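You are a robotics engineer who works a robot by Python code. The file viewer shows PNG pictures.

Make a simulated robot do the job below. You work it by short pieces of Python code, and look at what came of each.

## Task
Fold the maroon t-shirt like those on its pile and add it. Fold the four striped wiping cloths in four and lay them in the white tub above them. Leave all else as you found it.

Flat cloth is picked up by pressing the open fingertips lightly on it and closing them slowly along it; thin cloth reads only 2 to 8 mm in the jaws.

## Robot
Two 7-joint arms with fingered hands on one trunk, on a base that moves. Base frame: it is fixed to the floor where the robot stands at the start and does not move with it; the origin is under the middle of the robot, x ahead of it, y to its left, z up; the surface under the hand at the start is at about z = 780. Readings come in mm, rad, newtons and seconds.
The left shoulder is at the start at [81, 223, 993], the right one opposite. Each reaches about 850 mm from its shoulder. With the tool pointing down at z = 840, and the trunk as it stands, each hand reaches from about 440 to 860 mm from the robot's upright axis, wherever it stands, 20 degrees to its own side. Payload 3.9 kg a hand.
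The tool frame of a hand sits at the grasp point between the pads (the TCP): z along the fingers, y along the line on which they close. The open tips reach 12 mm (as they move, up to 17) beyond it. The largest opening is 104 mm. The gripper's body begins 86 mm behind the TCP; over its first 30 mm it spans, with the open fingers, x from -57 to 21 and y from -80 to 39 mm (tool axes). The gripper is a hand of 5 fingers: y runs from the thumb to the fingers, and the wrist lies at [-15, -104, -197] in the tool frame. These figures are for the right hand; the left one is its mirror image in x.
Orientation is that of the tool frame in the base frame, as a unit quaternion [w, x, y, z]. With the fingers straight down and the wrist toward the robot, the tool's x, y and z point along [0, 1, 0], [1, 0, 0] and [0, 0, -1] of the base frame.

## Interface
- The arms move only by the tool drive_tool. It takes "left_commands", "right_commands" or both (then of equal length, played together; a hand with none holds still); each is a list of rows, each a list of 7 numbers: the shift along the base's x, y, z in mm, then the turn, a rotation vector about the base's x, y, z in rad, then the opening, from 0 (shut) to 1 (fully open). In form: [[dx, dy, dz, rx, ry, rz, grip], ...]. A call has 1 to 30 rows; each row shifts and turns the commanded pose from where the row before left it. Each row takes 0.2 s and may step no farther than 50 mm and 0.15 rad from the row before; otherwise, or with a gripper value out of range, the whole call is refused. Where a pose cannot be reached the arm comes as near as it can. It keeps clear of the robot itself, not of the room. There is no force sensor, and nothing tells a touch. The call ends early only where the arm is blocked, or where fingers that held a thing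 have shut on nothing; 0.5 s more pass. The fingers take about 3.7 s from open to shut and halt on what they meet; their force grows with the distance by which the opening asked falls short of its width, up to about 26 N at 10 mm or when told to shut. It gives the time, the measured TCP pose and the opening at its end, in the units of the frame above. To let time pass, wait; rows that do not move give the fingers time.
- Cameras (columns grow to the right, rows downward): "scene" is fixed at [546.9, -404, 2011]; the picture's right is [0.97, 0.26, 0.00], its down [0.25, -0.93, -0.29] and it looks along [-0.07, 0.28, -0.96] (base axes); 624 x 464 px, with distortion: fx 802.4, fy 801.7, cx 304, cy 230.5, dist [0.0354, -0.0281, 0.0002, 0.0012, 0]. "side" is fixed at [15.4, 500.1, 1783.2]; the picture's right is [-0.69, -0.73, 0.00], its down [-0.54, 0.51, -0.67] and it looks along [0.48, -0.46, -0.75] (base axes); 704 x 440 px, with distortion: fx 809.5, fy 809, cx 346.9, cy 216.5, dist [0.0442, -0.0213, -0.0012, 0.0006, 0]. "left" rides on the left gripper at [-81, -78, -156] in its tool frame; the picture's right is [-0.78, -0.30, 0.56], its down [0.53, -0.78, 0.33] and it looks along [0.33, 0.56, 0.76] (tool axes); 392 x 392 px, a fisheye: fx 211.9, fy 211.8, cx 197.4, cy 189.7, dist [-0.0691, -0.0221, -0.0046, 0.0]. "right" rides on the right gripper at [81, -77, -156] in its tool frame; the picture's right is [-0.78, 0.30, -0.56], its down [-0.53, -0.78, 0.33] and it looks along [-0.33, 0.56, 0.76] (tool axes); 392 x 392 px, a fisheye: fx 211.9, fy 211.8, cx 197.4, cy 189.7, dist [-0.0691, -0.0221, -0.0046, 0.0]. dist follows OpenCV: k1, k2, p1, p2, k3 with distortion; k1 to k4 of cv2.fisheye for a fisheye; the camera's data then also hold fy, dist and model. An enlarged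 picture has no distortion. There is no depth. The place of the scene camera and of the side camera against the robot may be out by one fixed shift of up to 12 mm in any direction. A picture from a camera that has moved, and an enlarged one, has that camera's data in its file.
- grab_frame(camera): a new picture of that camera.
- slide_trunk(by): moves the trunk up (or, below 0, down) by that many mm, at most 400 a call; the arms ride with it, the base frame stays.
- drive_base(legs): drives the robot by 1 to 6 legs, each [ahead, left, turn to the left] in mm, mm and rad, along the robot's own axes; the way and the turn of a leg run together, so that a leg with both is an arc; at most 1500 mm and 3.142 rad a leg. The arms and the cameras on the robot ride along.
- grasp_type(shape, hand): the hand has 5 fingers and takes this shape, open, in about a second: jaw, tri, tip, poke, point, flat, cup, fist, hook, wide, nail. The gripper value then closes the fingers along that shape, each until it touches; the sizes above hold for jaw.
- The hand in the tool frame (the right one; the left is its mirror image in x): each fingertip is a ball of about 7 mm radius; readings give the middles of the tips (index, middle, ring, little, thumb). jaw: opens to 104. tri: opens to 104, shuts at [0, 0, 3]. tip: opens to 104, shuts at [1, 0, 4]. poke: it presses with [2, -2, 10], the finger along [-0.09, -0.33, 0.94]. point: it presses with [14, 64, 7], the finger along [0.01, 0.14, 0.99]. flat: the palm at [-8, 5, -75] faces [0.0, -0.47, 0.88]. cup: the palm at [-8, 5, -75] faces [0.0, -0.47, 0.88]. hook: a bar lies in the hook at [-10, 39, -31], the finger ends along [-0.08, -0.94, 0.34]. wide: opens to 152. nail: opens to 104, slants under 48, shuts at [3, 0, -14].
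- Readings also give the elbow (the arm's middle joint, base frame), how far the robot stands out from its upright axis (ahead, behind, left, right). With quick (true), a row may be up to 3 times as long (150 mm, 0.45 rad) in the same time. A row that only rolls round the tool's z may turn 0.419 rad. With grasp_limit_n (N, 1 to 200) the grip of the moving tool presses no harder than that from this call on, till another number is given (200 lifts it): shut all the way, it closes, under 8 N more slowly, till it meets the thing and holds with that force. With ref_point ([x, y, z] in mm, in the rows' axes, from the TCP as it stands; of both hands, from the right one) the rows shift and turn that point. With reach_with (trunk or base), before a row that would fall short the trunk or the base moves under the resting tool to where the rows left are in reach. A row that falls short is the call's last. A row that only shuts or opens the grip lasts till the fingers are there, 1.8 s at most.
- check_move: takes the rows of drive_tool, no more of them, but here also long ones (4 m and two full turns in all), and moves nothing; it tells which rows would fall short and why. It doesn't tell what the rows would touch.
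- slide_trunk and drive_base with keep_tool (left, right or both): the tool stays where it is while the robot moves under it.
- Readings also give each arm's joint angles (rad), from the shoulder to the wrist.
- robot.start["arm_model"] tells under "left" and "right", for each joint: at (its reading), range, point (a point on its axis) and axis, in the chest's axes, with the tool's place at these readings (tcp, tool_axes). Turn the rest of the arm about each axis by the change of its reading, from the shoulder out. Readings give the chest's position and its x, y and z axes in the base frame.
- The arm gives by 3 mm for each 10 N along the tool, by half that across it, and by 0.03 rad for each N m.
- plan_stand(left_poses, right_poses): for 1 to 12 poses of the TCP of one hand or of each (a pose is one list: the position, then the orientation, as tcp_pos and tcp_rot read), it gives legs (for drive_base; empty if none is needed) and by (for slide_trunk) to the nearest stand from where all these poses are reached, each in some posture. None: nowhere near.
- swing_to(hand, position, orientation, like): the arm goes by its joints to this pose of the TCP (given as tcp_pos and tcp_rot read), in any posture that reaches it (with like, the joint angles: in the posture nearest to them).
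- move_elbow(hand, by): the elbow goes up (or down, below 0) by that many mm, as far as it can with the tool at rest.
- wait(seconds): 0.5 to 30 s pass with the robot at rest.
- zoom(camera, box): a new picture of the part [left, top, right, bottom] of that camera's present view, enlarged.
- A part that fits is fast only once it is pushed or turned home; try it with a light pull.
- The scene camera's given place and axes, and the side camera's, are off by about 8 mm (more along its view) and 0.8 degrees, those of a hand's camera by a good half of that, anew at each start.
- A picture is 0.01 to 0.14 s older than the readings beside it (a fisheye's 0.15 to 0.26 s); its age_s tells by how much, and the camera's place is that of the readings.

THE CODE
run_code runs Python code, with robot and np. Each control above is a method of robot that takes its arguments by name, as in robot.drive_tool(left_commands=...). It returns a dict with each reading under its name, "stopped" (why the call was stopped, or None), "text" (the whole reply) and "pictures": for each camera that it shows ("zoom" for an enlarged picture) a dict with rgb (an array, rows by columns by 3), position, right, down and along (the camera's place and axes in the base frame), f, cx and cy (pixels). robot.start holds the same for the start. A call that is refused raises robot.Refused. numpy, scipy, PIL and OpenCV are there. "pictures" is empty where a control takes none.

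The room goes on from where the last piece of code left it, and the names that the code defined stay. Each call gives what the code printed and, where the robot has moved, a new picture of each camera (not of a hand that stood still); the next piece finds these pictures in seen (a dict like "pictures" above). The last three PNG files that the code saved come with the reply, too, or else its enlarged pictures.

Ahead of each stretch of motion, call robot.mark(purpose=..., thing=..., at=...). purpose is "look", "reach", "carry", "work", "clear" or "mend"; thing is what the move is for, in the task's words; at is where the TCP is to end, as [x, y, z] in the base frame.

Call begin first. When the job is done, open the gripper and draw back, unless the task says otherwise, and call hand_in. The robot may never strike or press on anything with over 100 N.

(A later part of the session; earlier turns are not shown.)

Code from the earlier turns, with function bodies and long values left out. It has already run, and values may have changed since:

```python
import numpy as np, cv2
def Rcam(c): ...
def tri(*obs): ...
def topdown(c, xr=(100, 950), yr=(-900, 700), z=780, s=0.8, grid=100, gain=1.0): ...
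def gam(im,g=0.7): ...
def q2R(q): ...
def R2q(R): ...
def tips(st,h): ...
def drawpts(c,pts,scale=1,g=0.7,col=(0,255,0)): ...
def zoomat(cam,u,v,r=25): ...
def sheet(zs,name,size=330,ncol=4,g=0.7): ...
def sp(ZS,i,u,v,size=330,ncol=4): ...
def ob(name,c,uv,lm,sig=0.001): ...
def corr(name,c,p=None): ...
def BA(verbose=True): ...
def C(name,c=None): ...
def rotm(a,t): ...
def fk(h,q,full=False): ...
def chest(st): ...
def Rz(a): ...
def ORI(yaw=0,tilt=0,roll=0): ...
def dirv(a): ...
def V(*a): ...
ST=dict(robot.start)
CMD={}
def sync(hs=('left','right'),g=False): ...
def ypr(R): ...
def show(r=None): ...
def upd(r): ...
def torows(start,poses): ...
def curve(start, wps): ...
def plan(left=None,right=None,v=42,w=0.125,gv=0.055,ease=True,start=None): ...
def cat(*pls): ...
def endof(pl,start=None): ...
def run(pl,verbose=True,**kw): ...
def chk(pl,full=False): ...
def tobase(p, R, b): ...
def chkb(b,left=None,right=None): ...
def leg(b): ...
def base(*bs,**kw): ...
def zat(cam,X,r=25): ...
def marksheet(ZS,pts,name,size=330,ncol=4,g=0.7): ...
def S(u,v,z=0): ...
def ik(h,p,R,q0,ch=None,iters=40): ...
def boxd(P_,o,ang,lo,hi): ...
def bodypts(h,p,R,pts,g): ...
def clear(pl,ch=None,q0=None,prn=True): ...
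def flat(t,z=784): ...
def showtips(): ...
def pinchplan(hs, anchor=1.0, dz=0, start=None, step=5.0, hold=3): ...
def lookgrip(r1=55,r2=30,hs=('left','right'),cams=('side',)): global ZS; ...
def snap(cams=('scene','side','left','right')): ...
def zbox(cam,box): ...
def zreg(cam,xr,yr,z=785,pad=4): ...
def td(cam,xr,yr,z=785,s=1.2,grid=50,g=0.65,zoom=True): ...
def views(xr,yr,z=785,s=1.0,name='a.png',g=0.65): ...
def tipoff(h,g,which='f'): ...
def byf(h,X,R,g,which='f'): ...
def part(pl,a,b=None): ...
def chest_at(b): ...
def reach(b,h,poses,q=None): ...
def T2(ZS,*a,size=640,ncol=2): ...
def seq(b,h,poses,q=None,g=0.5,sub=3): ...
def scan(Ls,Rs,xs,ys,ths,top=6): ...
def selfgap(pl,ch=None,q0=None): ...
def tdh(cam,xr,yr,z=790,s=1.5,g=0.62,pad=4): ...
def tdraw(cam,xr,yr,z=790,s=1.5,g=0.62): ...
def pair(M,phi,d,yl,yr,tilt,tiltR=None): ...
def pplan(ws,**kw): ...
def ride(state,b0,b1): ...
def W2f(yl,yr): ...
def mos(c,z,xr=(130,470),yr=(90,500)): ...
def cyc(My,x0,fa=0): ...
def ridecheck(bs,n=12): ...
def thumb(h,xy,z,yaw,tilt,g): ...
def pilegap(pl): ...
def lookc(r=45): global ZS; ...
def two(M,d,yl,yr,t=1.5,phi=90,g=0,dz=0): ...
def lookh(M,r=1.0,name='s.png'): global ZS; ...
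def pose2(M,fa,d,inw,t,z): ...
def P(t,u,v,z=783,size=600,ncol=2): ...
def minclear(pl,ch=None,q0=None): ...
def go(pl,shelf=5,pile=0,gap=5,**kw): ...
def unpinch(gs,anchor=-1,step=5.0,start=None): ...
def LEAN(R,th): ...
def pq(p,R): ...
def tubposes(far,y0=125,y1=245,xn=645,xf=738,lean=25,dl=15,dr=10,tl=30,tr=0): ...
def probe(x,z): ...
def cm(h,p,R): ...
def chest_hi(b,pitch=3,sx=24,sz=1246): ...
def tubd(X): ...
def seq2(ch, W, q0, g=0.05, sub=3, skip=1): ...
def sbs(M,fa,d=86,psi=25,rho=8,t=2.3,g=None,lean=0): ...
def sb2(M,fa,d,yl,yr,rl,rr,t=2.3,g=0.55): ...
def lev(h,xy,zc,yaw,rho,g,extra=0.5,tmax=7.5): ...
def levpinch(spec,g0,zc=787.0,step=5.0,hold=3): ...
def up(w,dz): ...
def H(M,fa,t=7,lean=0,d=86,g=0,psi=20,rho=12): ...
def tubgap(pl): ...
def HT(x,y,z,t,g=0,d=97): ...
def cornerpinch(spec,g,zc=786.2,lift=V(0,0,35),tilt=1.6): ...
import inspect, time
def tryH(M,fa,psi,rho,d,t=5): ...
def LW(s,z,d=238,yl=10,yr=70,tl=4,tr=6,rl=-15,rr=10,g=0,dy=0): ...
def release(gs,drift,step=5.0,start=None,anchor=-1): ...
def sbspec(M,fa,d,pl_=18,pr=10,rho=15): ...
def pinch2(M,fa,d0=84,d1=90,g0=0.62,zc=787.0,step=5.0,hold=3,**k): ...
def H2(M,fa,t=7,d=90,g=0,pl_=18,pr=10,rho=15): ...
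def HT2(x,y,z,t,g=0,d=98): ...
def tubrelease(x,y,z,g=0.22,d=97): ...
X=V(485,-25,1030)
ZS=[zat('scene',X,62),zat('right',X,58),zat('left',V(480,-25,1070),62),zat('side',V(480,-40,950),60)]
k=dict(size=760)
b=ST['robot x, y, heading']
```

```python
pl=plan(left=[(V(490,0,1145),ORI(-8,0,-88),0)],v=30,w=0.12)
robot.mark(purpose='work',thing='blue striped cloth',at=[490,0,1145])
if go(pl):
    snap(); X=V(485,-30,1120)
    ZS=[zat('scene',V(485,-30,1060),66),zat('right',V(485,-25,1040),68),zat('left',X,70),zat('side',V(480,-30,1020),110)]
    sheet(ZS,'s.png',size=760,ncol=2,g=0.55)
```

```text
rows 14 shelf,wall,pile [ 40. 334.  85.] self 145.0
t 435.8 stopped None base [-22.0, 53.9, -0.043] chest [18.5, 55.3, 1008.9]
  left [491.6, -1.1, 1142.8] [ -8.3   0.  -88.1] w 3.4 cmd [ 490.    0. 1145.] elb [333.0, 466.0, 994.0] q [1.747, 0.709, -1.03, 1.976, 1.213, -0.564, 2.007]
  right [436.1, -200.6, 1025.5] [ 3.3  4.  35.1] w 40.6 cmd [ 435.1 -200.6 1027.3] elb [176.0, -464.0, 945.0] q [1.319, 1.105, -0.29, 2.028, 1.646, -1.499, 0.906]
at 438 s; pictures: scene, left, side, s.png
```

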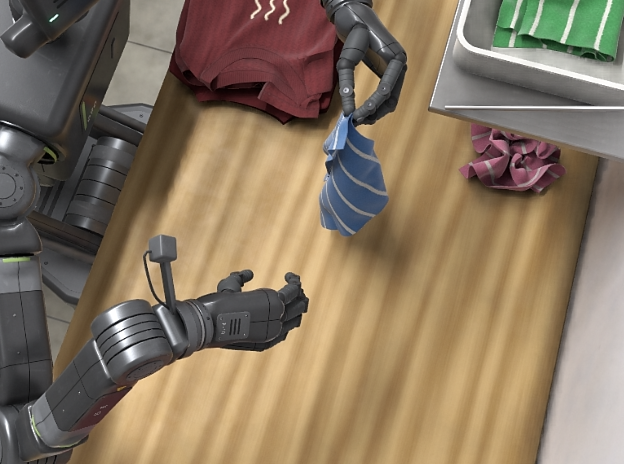

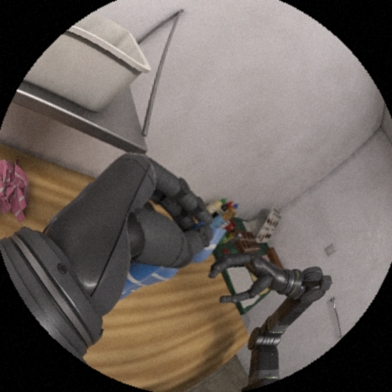

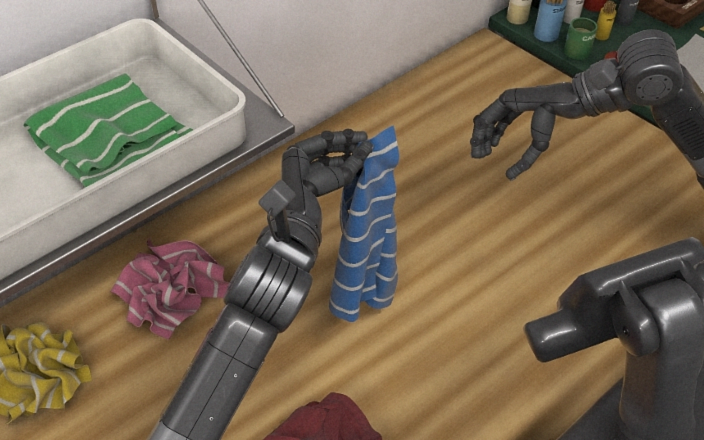

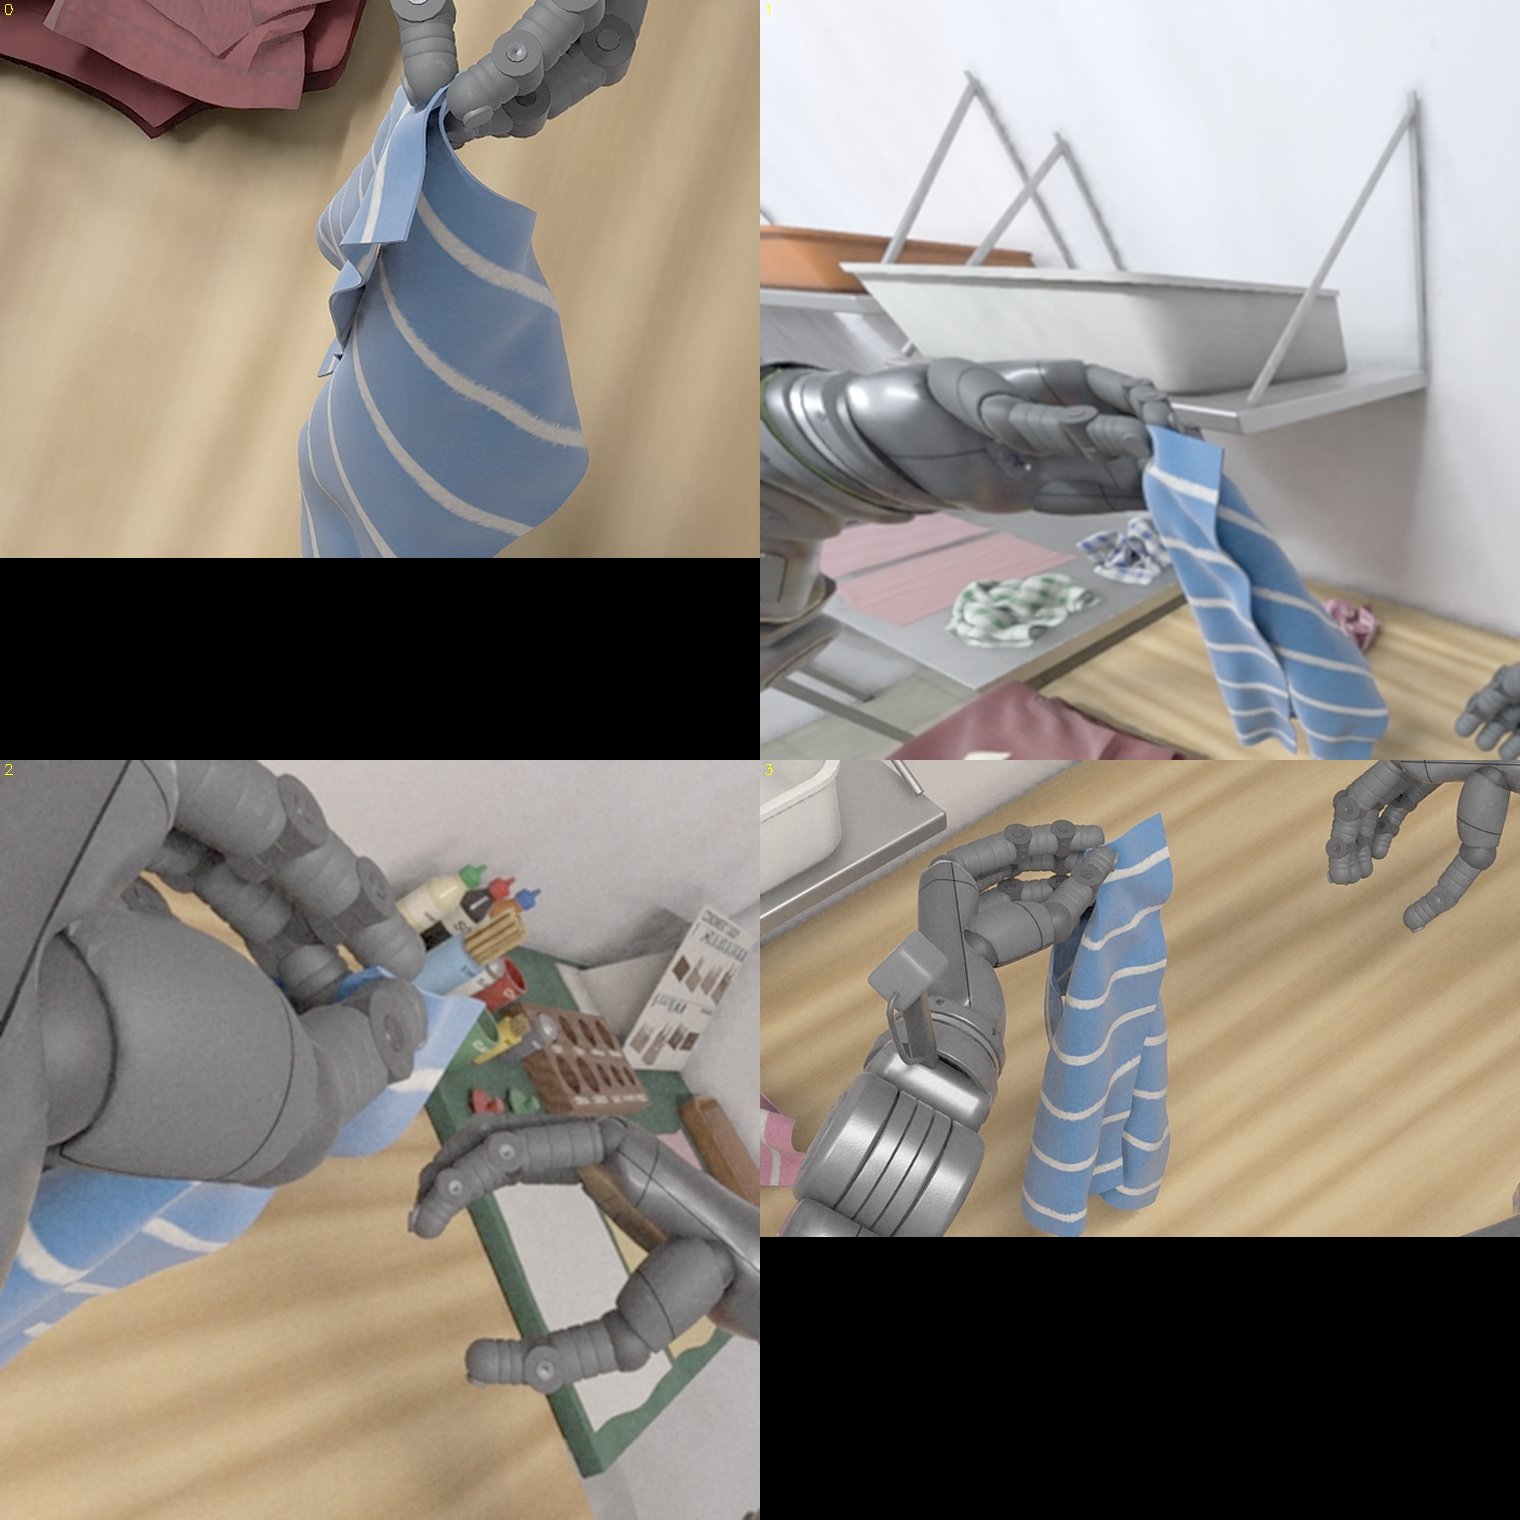

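```python
k=dict(size=760)
print('C1',T2(ZS,(0,406,241),(1,1222,447),(2,487,1004),(3,1161,813),**k))
print('s1 end',T2(ZS,(0,369,242),(1,1217,496),(2,440,1078),(3,1168,853),**k))
print('hem 3',T2(ZS,(0,343,243),(1,1215,520),(3,1171,892),**k))
print('side edge near',T2(ZS,(0,430,130),(1,1165,430),(3,1118,845),**k))
print('body s1',T2(ZS,(0,425,210),(1,1222,512),**k))
print('body s1b',T2(ZS,(0,555,303),(1,1272,540),**k))
print(tips(ST,'left').round())
```

```text
C1 (array([ 492.6,  -51.2, 1146.5]), [1.2, 1.2, 1.2, 0.8])
s1 end (array([ 481.4,  -46.4, 1127.9]), [1.2, 1.2, 1.1, 1.3])
hem 3 (array([ 474.2,  -41. , 1113.2]), [1.9, 6.2, 6.1])
side edge near (array([ 492. ,  -16.8, 1148. ]), [1.3, 3.0, 3.1])
body s1 (array([ 494.5,  -27.5, 1114.3]), [0.4, 0.4])
body s1b (array([ 531.4,  -26.2, 1081.6]), [8.6, 8.6])
[[ 500.   -6. 1149.]
 [ 499.   -5. 1132.]
 [ 495.   -1. 1115.]
 [ 499.   12. 1100.]
 [ 488.   -2. 1144.]]
at 438 s; pictures: none, as the robot has not moved
```

```python
ad=84; R=rotm([0,1,0],np.radians(20))@ORI(ad-90,0,82); T=V(487,-37,1137)
p1=plan(right=[(T-dirv(ad)*75+V(0,0,-8),R,0.28),(T-dirv(ad)*30,R,0.24),(T,R,0.22)],v=[35,20,11],w=0.11)
p2=pinchplan(['right'],anchor=0,start=endof(p1),step=6,hold=3)
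pl=cat(p1,p2)
robot.mark(purpose='reach',thing='blue striped cloth',at=[float(x) for x in T])
if go(pl):
    snap(); X=T+V(0,5,-3)
    ZS=[zat('scene',X,40),zat('side',X,45),zat('left',X,40),zat('right',X,50)]
    sheet(ZS,'s.png',size=640,ncol=2,g=0.55)
```

```text
rows 22 shelf,wall,pile [ 89. 337. 299.] self 14.0
t 444.5 stopped None base [-22.0, 53.9, -0.043] chest [18.9, 55.8, 1008.9]
  left [491.8, -0.5, 1142.9] [ -8.2  -0.1 -88.1] w 3.4 cmd [ 490.    0. 1145.] elb [333.0, 466.0, 994.0] q [1.749, 0.709, -1.03, 1.977, 1.213, -0.565, 2.009]
  right [487.8, -36.8, 1135.0] [ -6.2 -19.9  79.9] w 5.6 cmd [ 487.  -37. 1137.] elb [288.0, -384.0, 949.0] q [1.543, 0.702, -0.483, 1.967, 1.449, -1.29, 1.95]
at 445 s; pictures: scene, right, side, s.png
```

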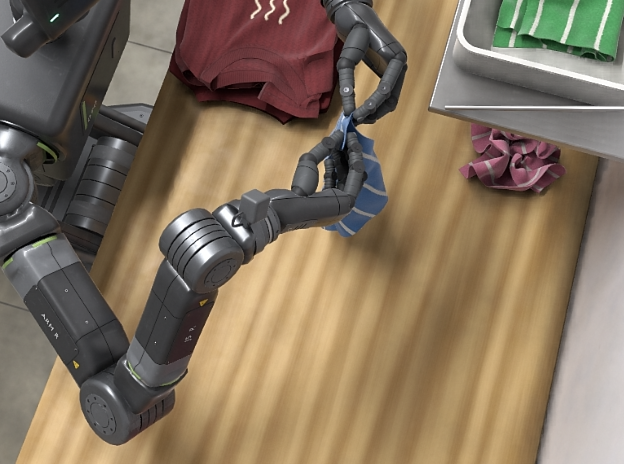

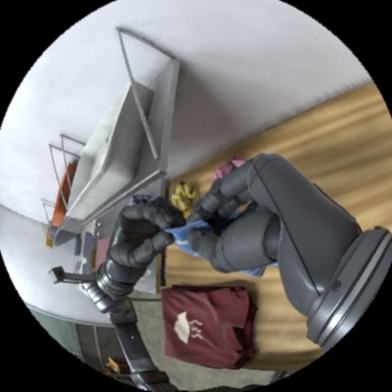

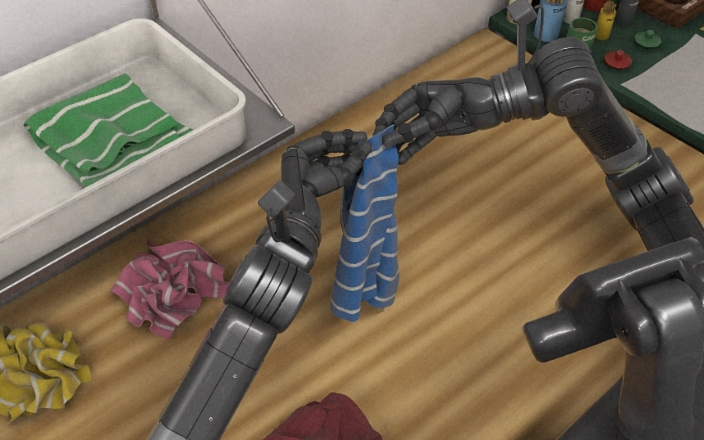

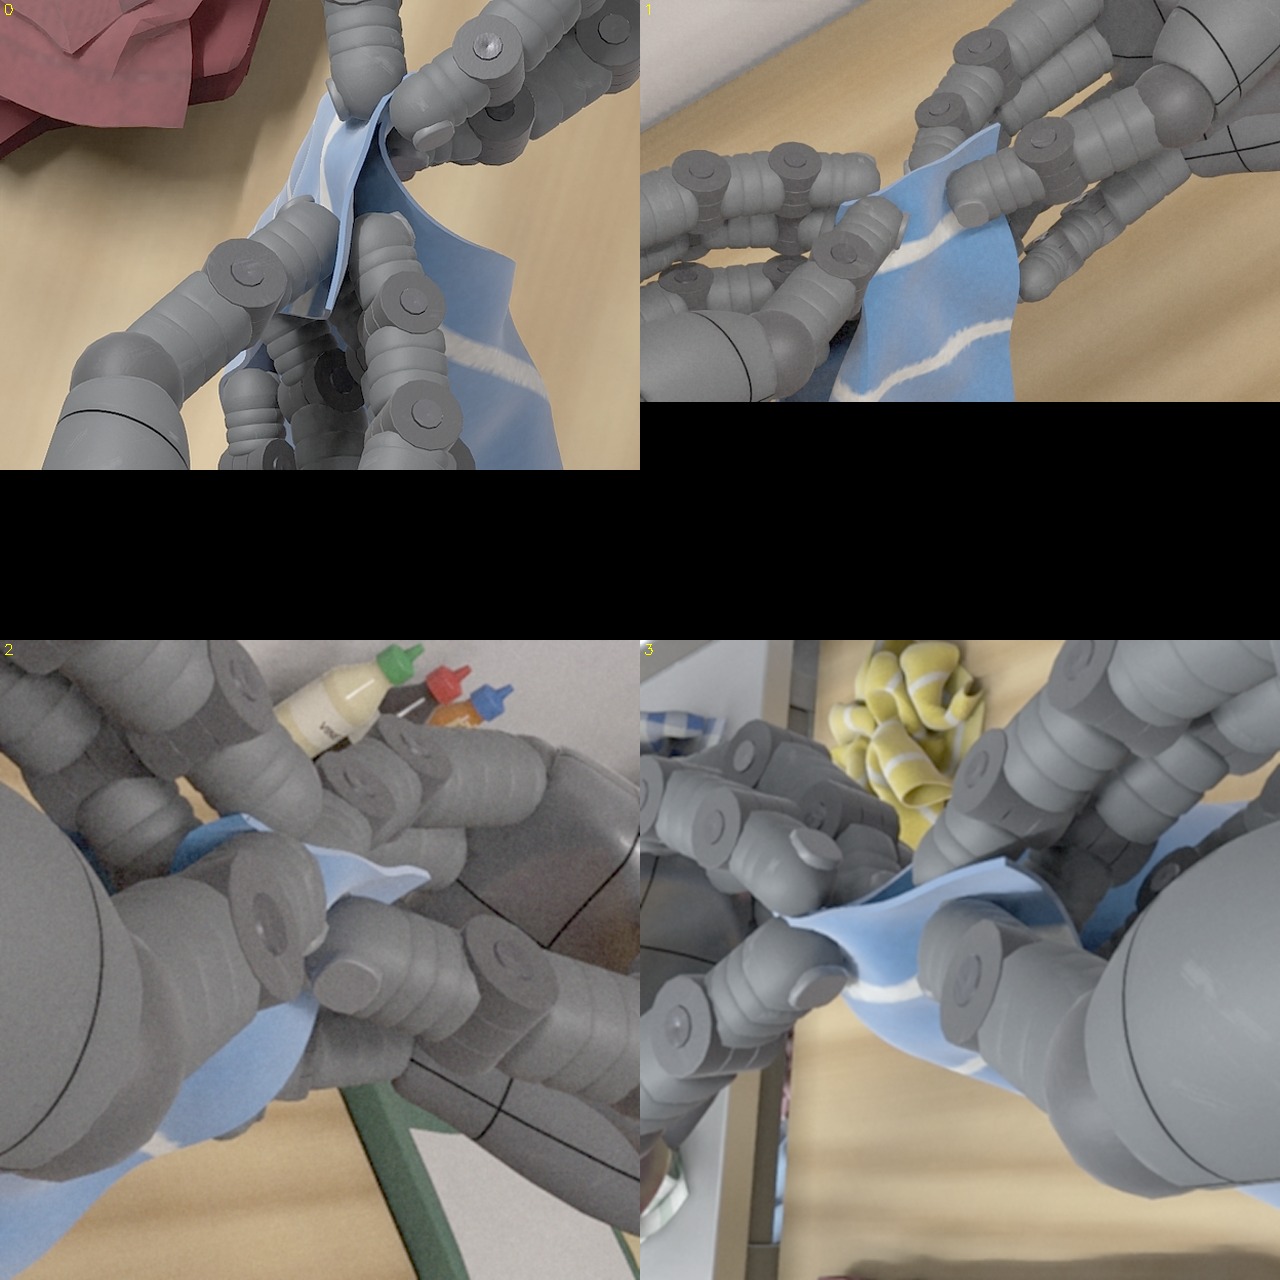

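```python
Lc=CMD['left']; Rc=CMD['right']
p1=plan(left=[(Lc[0]+V(0,2,0),Lc[1],0.2),(Lc[0]+V(0,22,0),Lc[1],0.3)],right=[(Rc[0],Rc[1],0),(Rc[0]+V(0,-15,3),Rc[1],0)],v=12,ease=False)
p2=plan(left=[(V(485,25,1080),ORI(-5,0,-75),0.36),(V(480,-5,975),ORI(0,0,-60),0.36)],right=[(V(478,-130,1165),ORI(8,-8,62),0),(V(470,-190,1175),ORI(20,0,45),0)],start=endof(p1),v=28,w=0.1)
robot.mark(purpose='work',thing='blue striped cloth',at=[470,-190,1175])
if go(cat(p1,p2)):
    snap(); X=V(470,-185,980)
    ZS=[zat('scene',X,75),zat('side',X,115),zat('left',X,80),zat('right',X,60)]
    sheet(ZS,'s.png',size=760,ncol=2,g=0.55)
```

```text
rows 16 shelf,wall,pile [ 35. 328.  70.] self 14.0
t 449.2 stopped None base [-22.0, 53.9, -0.043] chest [18.8, 55.4, 1008.9]
  left [481.9, -5.9, 973.3] [  0.    0.4 -59.9] w 36.3 cmd [480.  -5. 975.] elb [334.0, 464.0, 986.0] q [1.733, 0.707, -1.265, 2.162, 0.883, -0.909, 2.068]
  right [471.3, -190.1, 1173.5] [20.3 -0.1 45. ] w 5.3 cmd [ 470. -190. 1175.] elb [282.0, -393.0, 1037.0] q [1.888, 0.738, -0.475, 1.316, 1.817, -1.82, 0.696]
at 452 s; pictures: scene, right, left, side, s.png
```

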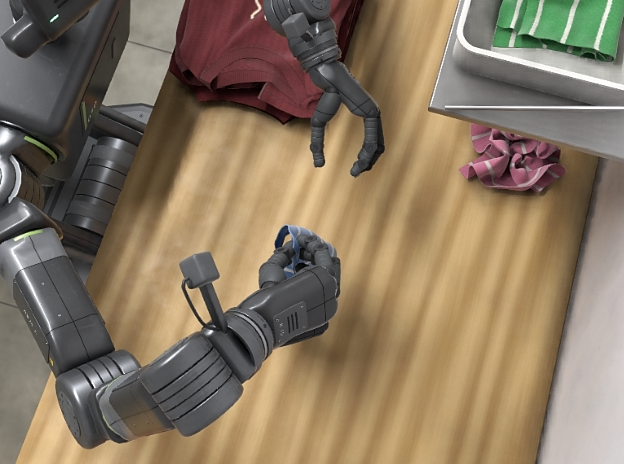

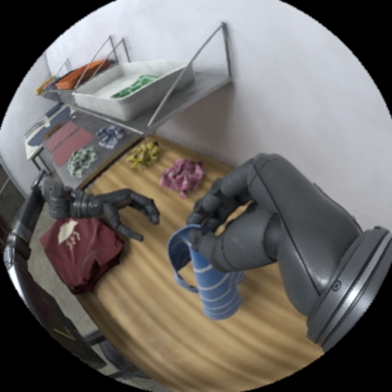

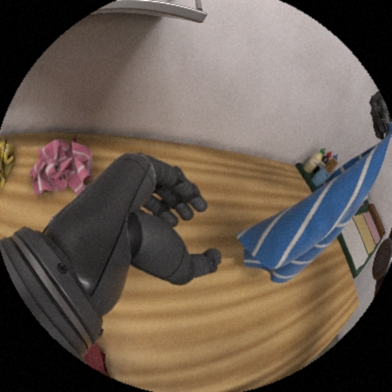

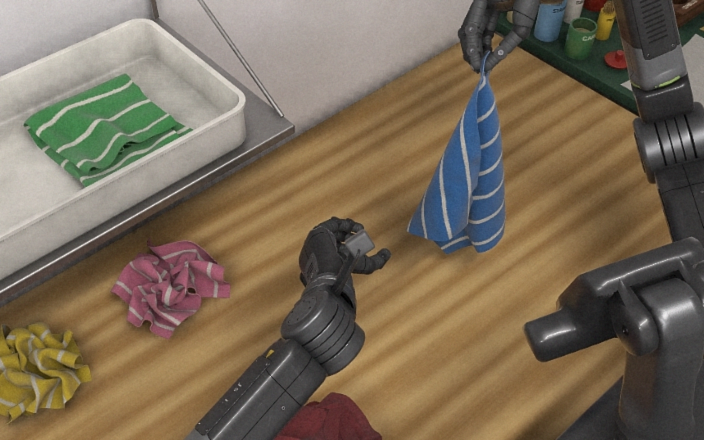

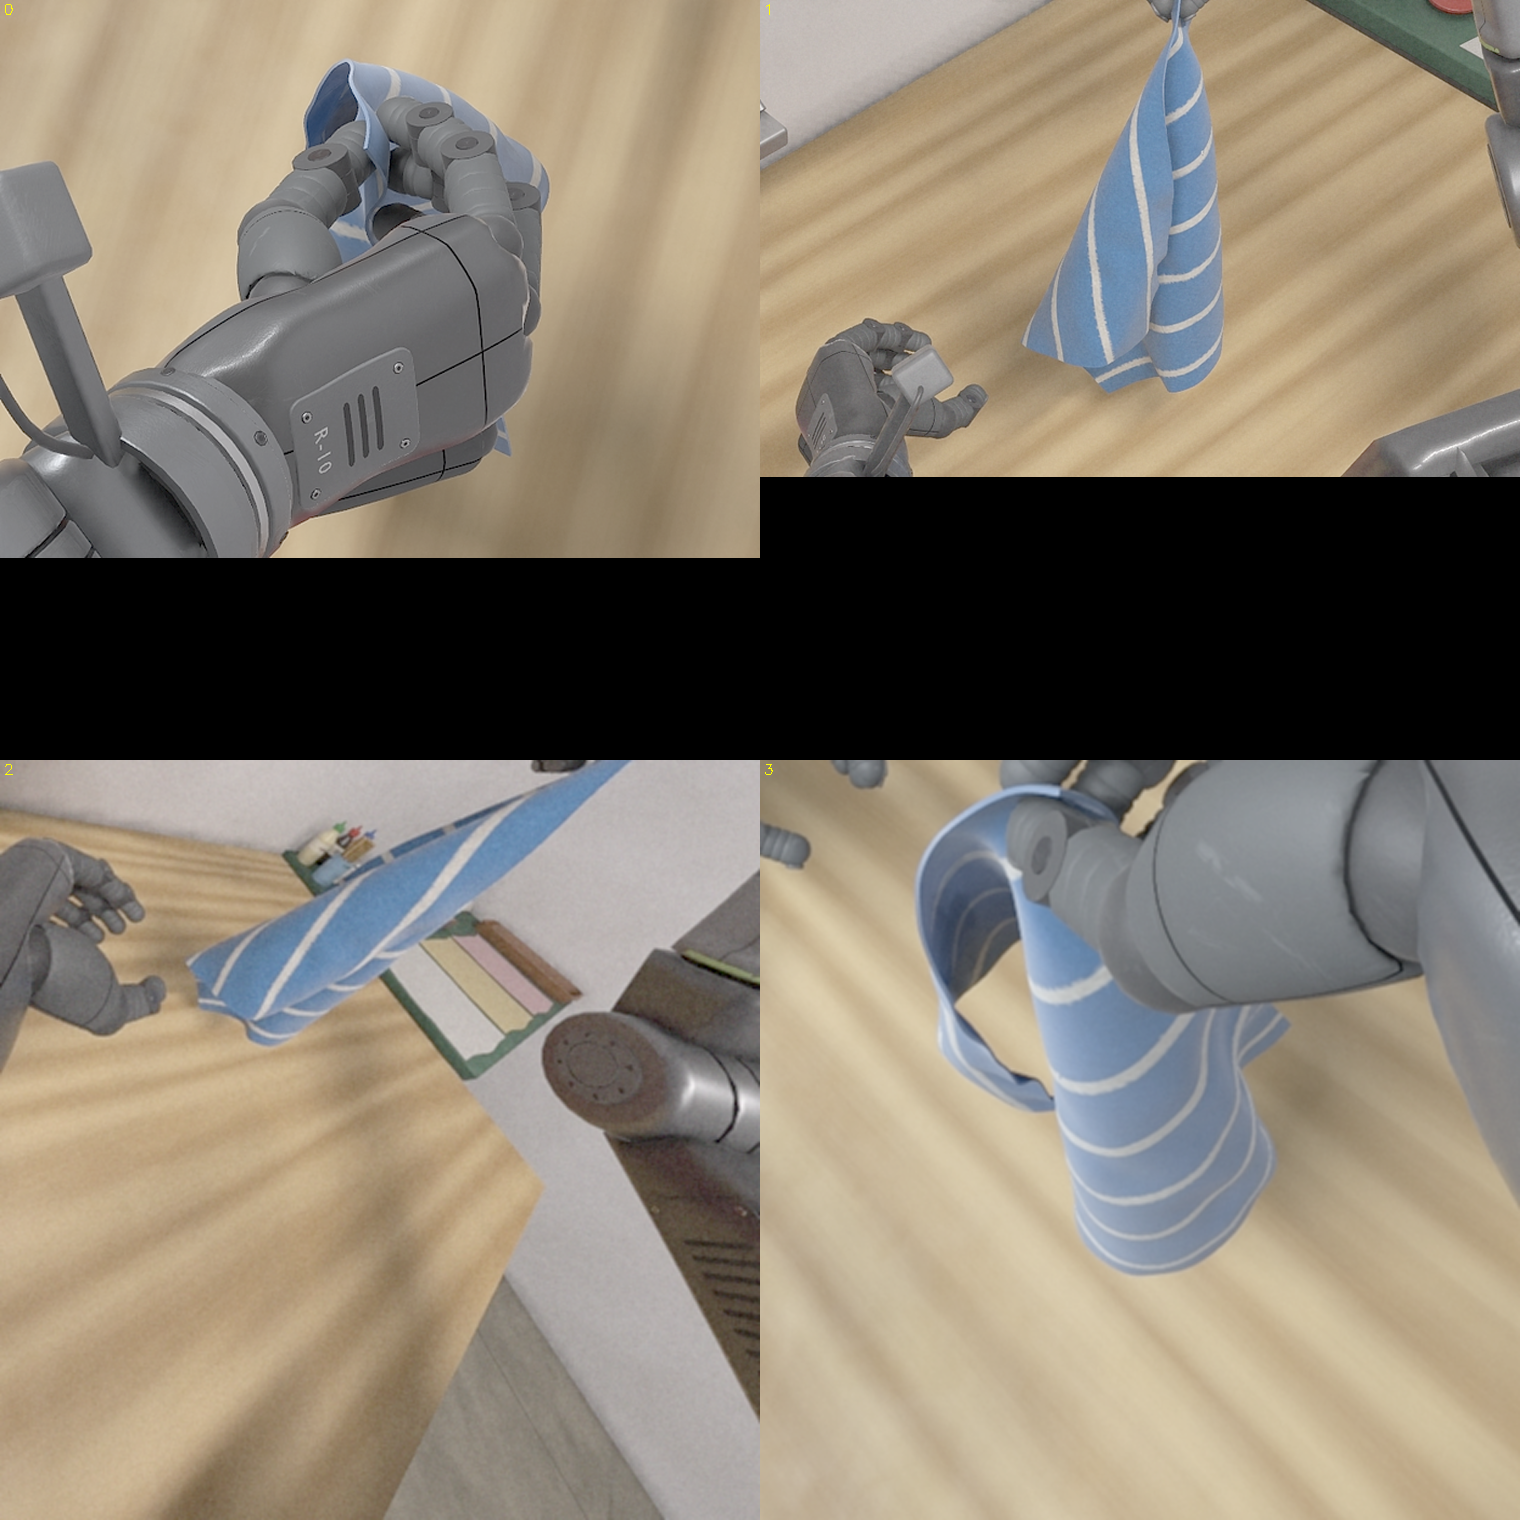

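```python
k=dict(size=760)
print('C2',T2(ZS,(0,510,455),(3,1290,1022),**k))
print('C3',T2(ZS,(1,1145,345),(3,1053,1108),**k))
X=V(465,-180,915)
ZS=[zat('scene',X,62),zat('side',X,62),zat('left',X,40),zat('right',X,52)]
sheet(ZS,'s.png',size=760,ncol=2,g=0.55)
```

```text
C2 (array([ 528.2, -228.2,  933.7]), [2.4, 2.4])
C3 (array([ 441. , -163.5,  911.9]), [1.7, 1.7])
at 454 s; pictures: s.png
```

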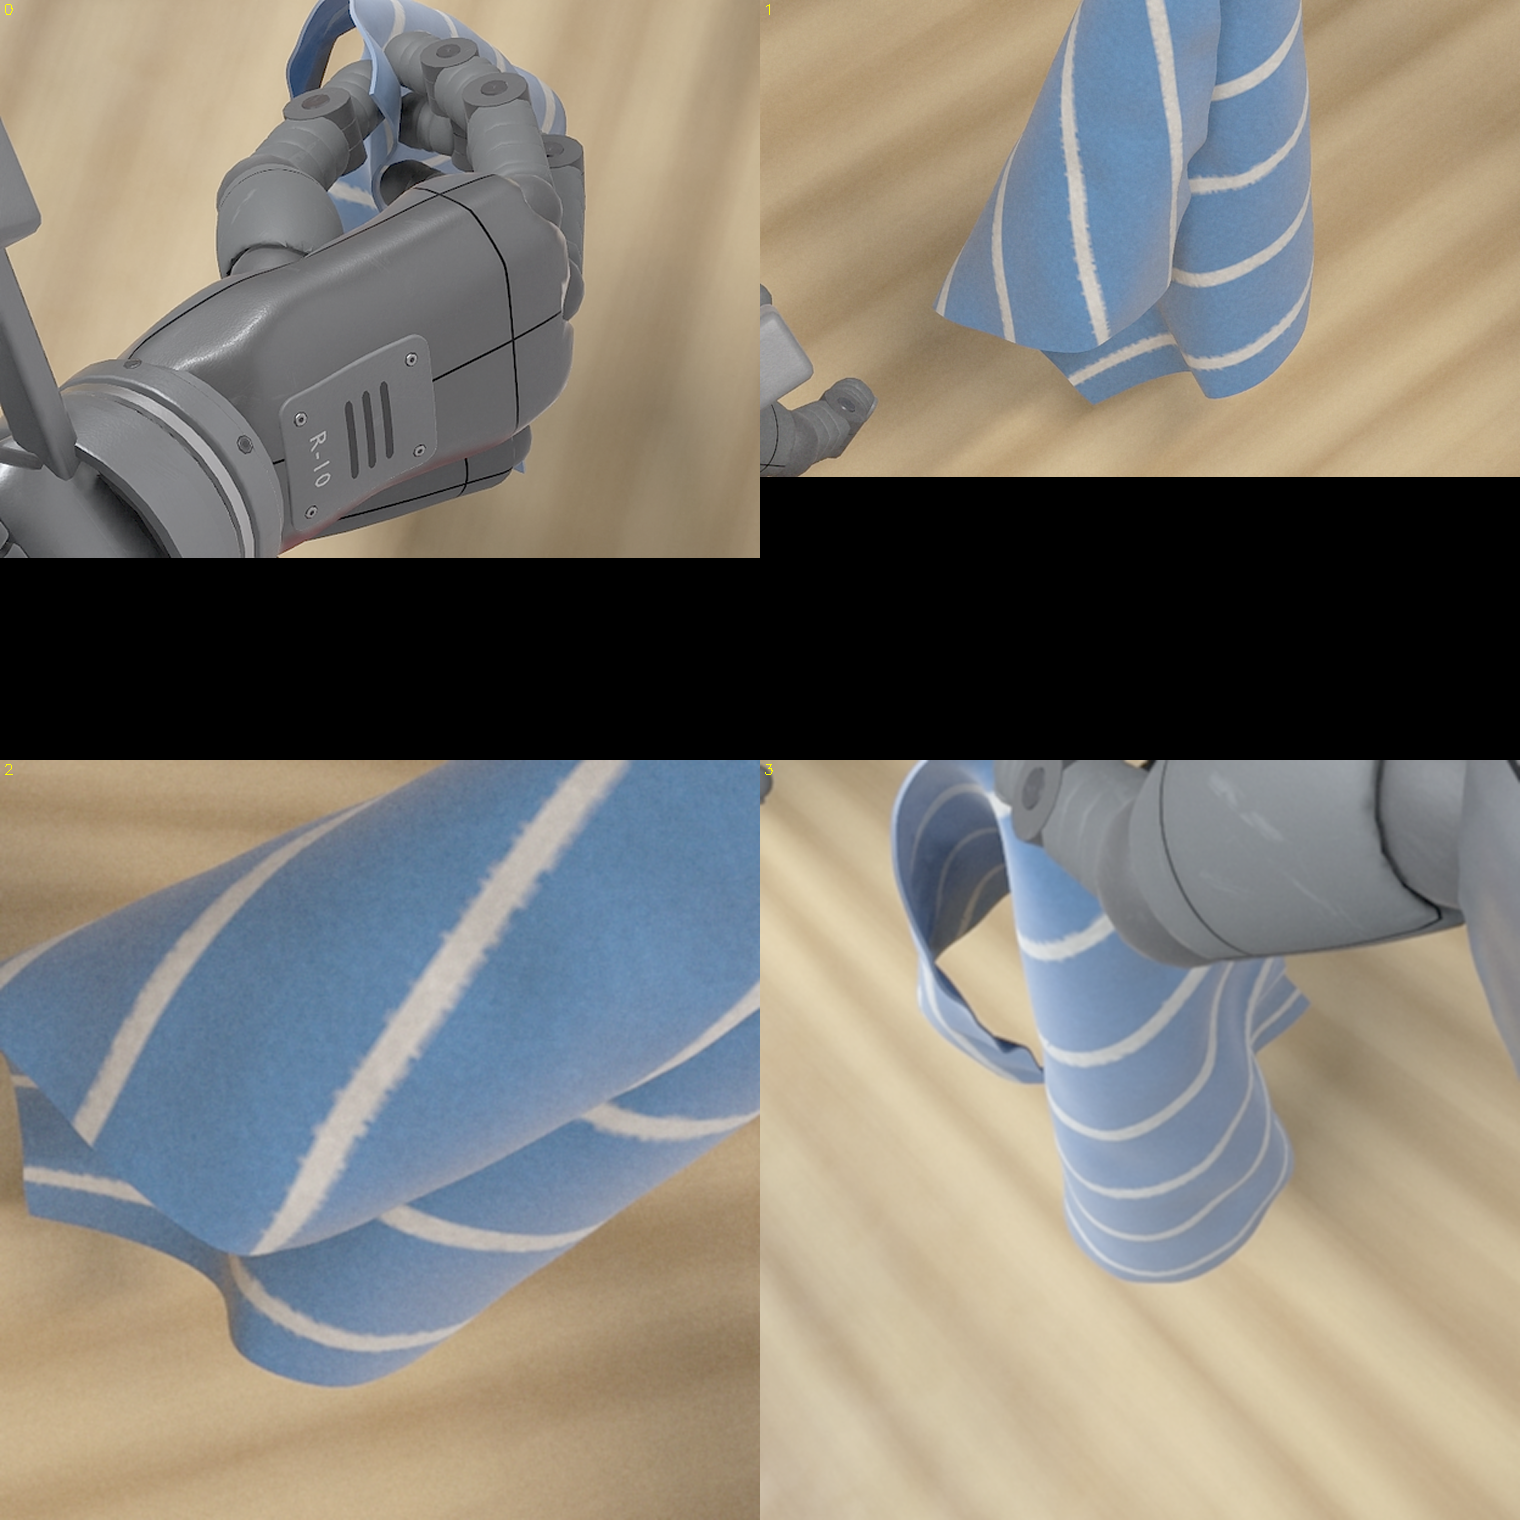

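```python
for n,uv,z in [('C2',(1308,1003),930),('a',(1253,1050),920),('b',(1290,1160),905),('c',(1240,1250),895),('d',(1160,1280),890),('e',(1068,1210),880),('C3',(1042,1080),912),('f',(970,1050),915),('g',(920,990),912),('h',(935,960),905),('i',(1005,900),885)]:
    print(n,P(3,*uv,z,760))
k=dict(size=760)
print('C4',T2(ZS,(1,1094,404),(2,29,1214),**k))
print('s1',T2(ZS,(1,1169,283),(3,1025,1078),**k))
print('s2',T2(ZS,(1,1102,346),(2,260,1254),**k))
print('s3',T2(ZS,(1,1009,341),(2,84,1138),**k))
print('lobe',T2(ZS,(1,1215,398),(2,320,1386),**k))
```

```text
C2 [ 518.7 -232.8  930. ]
a [ 494.7 -223.5  920. ]
b [ 473.4 -251.4  905. ]
c [ 439.6 -250.5  895. ]
d [ 414.9 -232.1  890. ]
e [ 411.6 -191.   880. ]
C3 [ 439.8 -162.7  912. ]
f [ 431.  -133.5  915. ]
g [ 436.1 -100.6  912. ]
h [449.3 -95.1 905. ]
i [490. -97. 885.]
C4 (array([ 473.7, -175.9,  812.4]), [0.8, 0.8])
s1 (array([ 436.7, -160.5,  928.7]), [1.2, 1.2])
s2 (array([ 430.2, -112.4,  938.5]), [0.2, 0.2])
s3 (array([459.1, -95.8, 929. ]), [0.7, 0.7])
lobe (array([ 408.4, -158.6,  892.4]), [2.0, 2.0])
at 454 s; pictures: none, as the robot has not moved
```

```python
c0=V(*ST['right_tcp_pos']); C2=V(523,-231,932); b=ST['robot x, y, heading']
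for D in (45,60,75):
  for c1 in (V(420,-190,1172),V(400,-160,1172)):
    X=c1+Rz(D)@(C2-c0); ad=-20+D-180; RL=ORI(ad+90,0,-65)
    pre=X-dirv(ad)*60+V(0,0,16)
    pl=plan(right=[(c1,ORI(20+D,0,45),0)],left=[(pre,RL,0.34)],v=25,w=0.085)
    pg=plan(left=[(X+dirv(ad)*15+V(0,0,13),RL,0.28)],right=[tuple(pl['right'][-1])],start=endof(pl)); full=cat(pl,pg)
    print(D,c1,X.round(),chk(full)[:90].replace('\n',' '),selfgap(full).min(),minclear(full)['left'].min(0).round(),[seq(b,h,[(p,R_) for p,R_,_ in full[h]],sub=1)[:3] for h in full])
```

```text
45 [ 420. -190. 1172.] [ 485. -182.  930.] left hand would fall short: row 14, 15 (row 14: joint 4 at its end (1 is at the shoulder); 126.0 [ 12. 162.  39.] [(-0.32, 4, 26), (0.0, 6, 0)]
45 [ 400. -160. 1172.] [ 465. -152.  930.] every row is in reach left fingertips at the last pose, as now bent (base frame): [[458.0, 126.0 [ 10. 165.  32.] [(-0.01, 4, 0), (0.0, 6, 0)]
60 [ 420. -190. 1172.] [ 481. -166.  930.] right hand would fall short: row 12, 13 (row 12: joint 5, 6 at its end (1 is at the should 126.0 [ 18. 207.  27.] [(0.38, 4, 0), (0.0, 6, 94)]
60 [ 400. -160. 1172.] [ 461. -136.  930.] every row is in reach left fingertips at the last pose, as now bent (base frame): [[463.0, 126.0 [ 25. 228.  23.] [(0.38, 4, 0), (0.0, 6, 27)]
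75 [ 420. -190. 1172.] [ 473. -151.  930.] right hand would fall short: row 11, 12, 13, 14, 15, 16 (row 11: joint 5, 6 at its end (1  126.0 [ 53. 277.  29.] [(0.37, 4, 0), (0.0, 6, 224)]
75 [ 400. -160. 1172.] [ 453. -121.  930.] right hand would fall short: row 13, 14, 15, 16 (row 13: joint 5, 6 at its end (1 is at th 126.0 [ 64. 298.  30.] [(0.37, 4, 0), (0.0, 6, 143)]
at 454 s; pictures: scene, side
```

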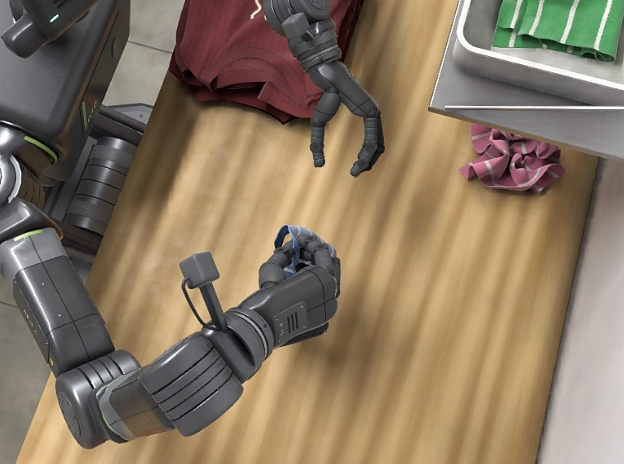

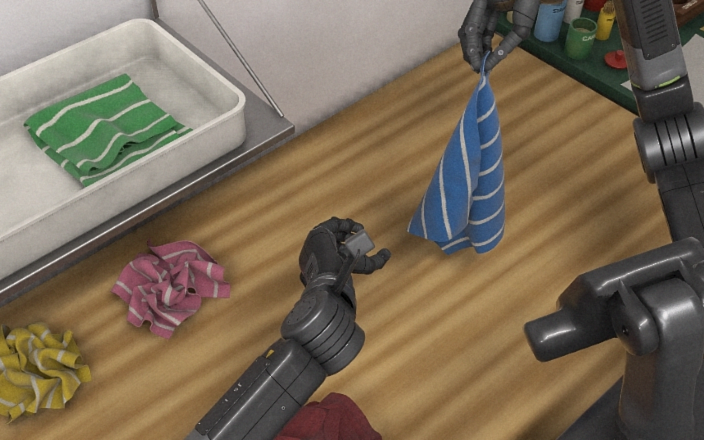

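```python
D=55; c1=V(398,-158,1170); X=c1+Rz(D)@(C2-c0); ad=-20+D-180; RL=ORI(ad+90,0,-65)
pre=X-dirv(ad)*65+V(0,0,18)
pl=plan(right=[(c1,ORI(20+D,0,45),0)],left=[(pre,RL,0.34)],v=25,w=0.08)
robot.mark(purpose='reach',thing='blue striped cloth',at=[float(x) for x in pre.round()])
if go(pl):
    time.sleep(1.5); snap()
    ZS=[zat('scene',X,50),zat('side',X,62),zat('left',X,46),zat('right',X,46)]
    sheet(ZS,'s.png',size=760,ncol=2,g=0.55); print(X.round())
```

```text
rows 14 shelf,wall,pile [ 13. 204.  30.] self 182.0
t 457.8 stopped None base [-22.0, 53.9, -0.043] chest [19.3, 54.8, 1009.5]
  left [515.8, -101.2, 945.3] [-55.    0.1 -65.1] w 36.9 cmd [ 514.4 -101.8  946.5] elb [388.0, 291.0, 944.0] q [1.606, 0.138, -1.075, 1.011, 2.199, -1.183, 0.188]
  right [399.5, -158.0, 1168.0] [75.   0.2 45.1] w 5.3 cmd [ 398. -158. 1170.] elb [280.0, -365.0, 1118.0] q [2.239, 0.661, -1.29, 1.018, 2.717, -2.0, -0.044]
[ 461. -139.  928.]
at 459 s; pictures: scene, right, left, side, s.png
```

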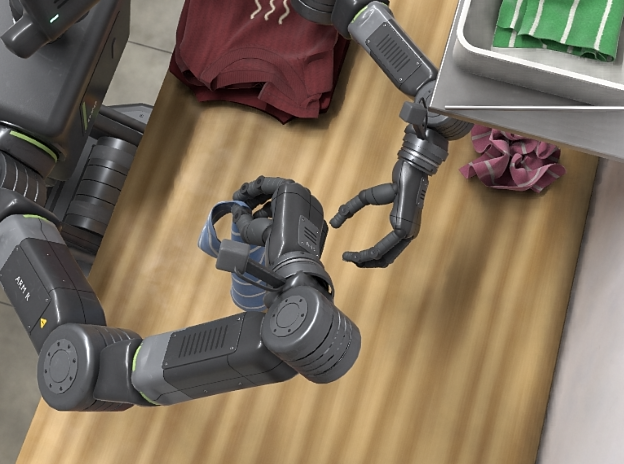

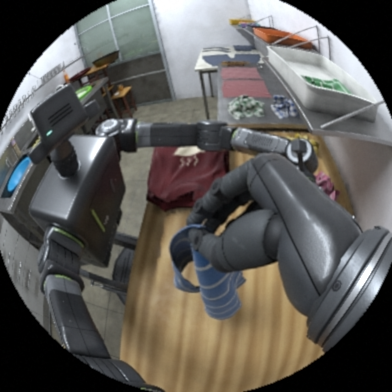

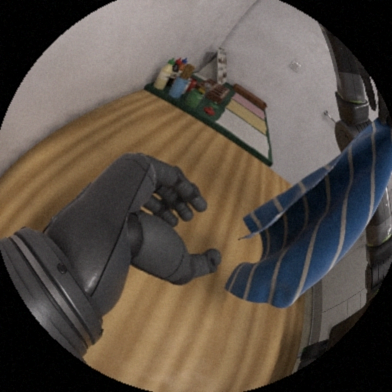

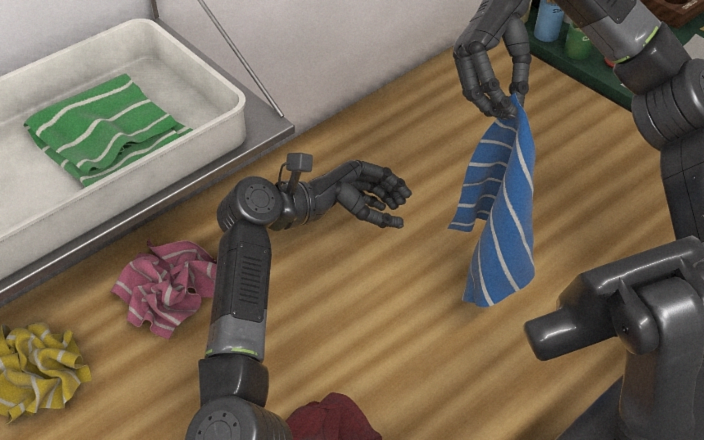

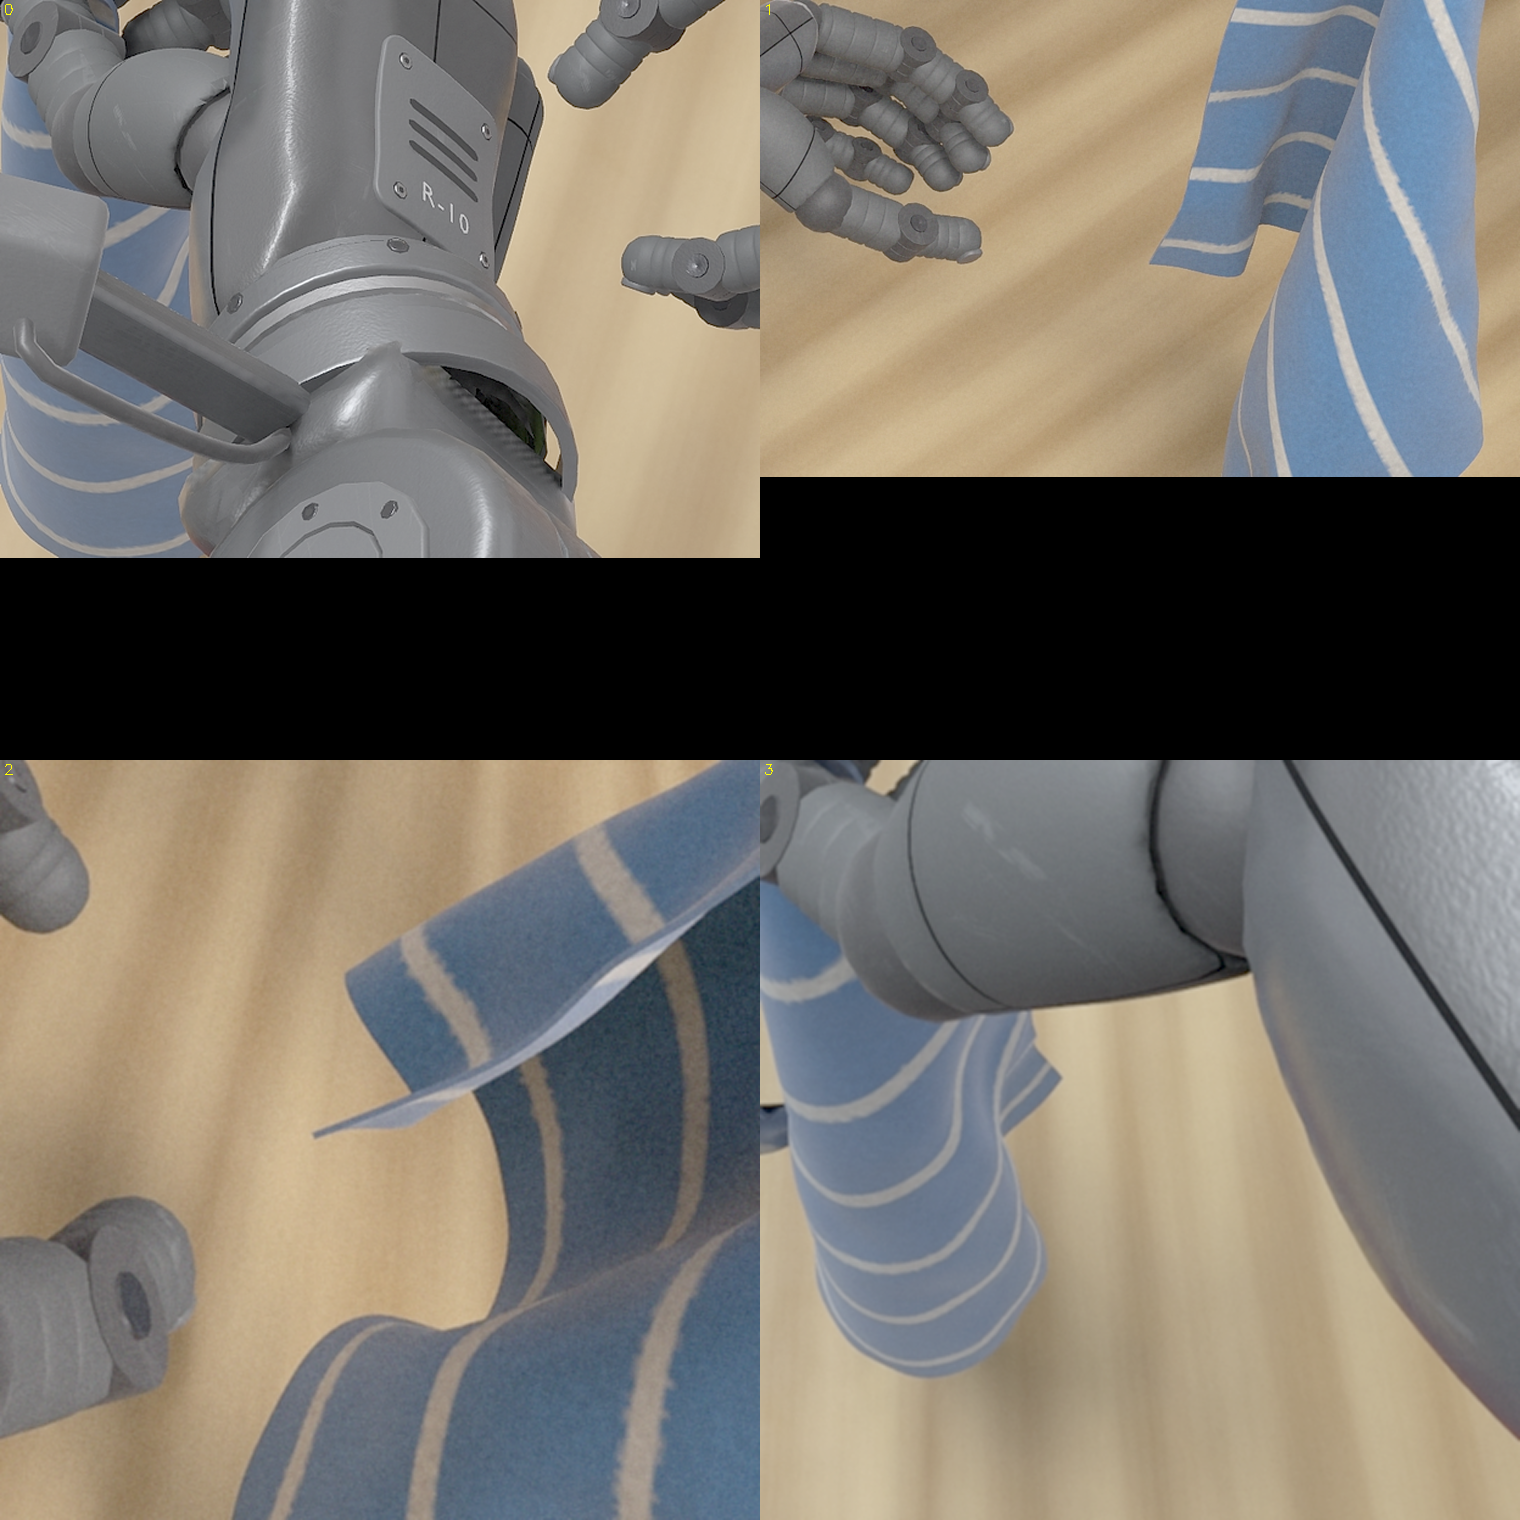

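```python
k=dict(size=760)
print('C2',T2(ZS,(1,1150,263),(2,314,1135),(3,1061,1078),**k))
print('s7 end',T2(ZS,(1,1162,243),(2,440,1095),(3,1047,1063),**k))
print('s6 end',T2(ZS,(1,1189,175),(2,600,978),**k))
print('low edge',T2(ZS,(1,1243,275),(2,395,1128),**k),T2(ZS,(1,1243,275),(3,1003,1138),**k))
Z1=ZS; time.sleep(1); snap(); ZS=[zat('side',X,30),zat('left',X,30)]
marksheet(ZS,[T2(Z1,(1,1150,263),(2,314,1135),(3,1061,1078),**k)[0]],'s.png',size=640,ncol=2,g=0.55)
```

```text
C2 (array([ 457.2, -143.2,  915.4]), [1.3, 1.1, 1.1])
s7 end (array([ 450.6, -141.9,  936. ]), [3.3, 3.1, 2.9])
s6 end (array([ 447.1, -142.7,  972.3]), [0.2, 0.2])
low edge (array([ 433.3, -166.7,  906.9]), [2.5, 2.5]) (array([ 433.9, -163.8,  913.4]), [2.7, 2.7])
at 459 s; pictures: s.png
```

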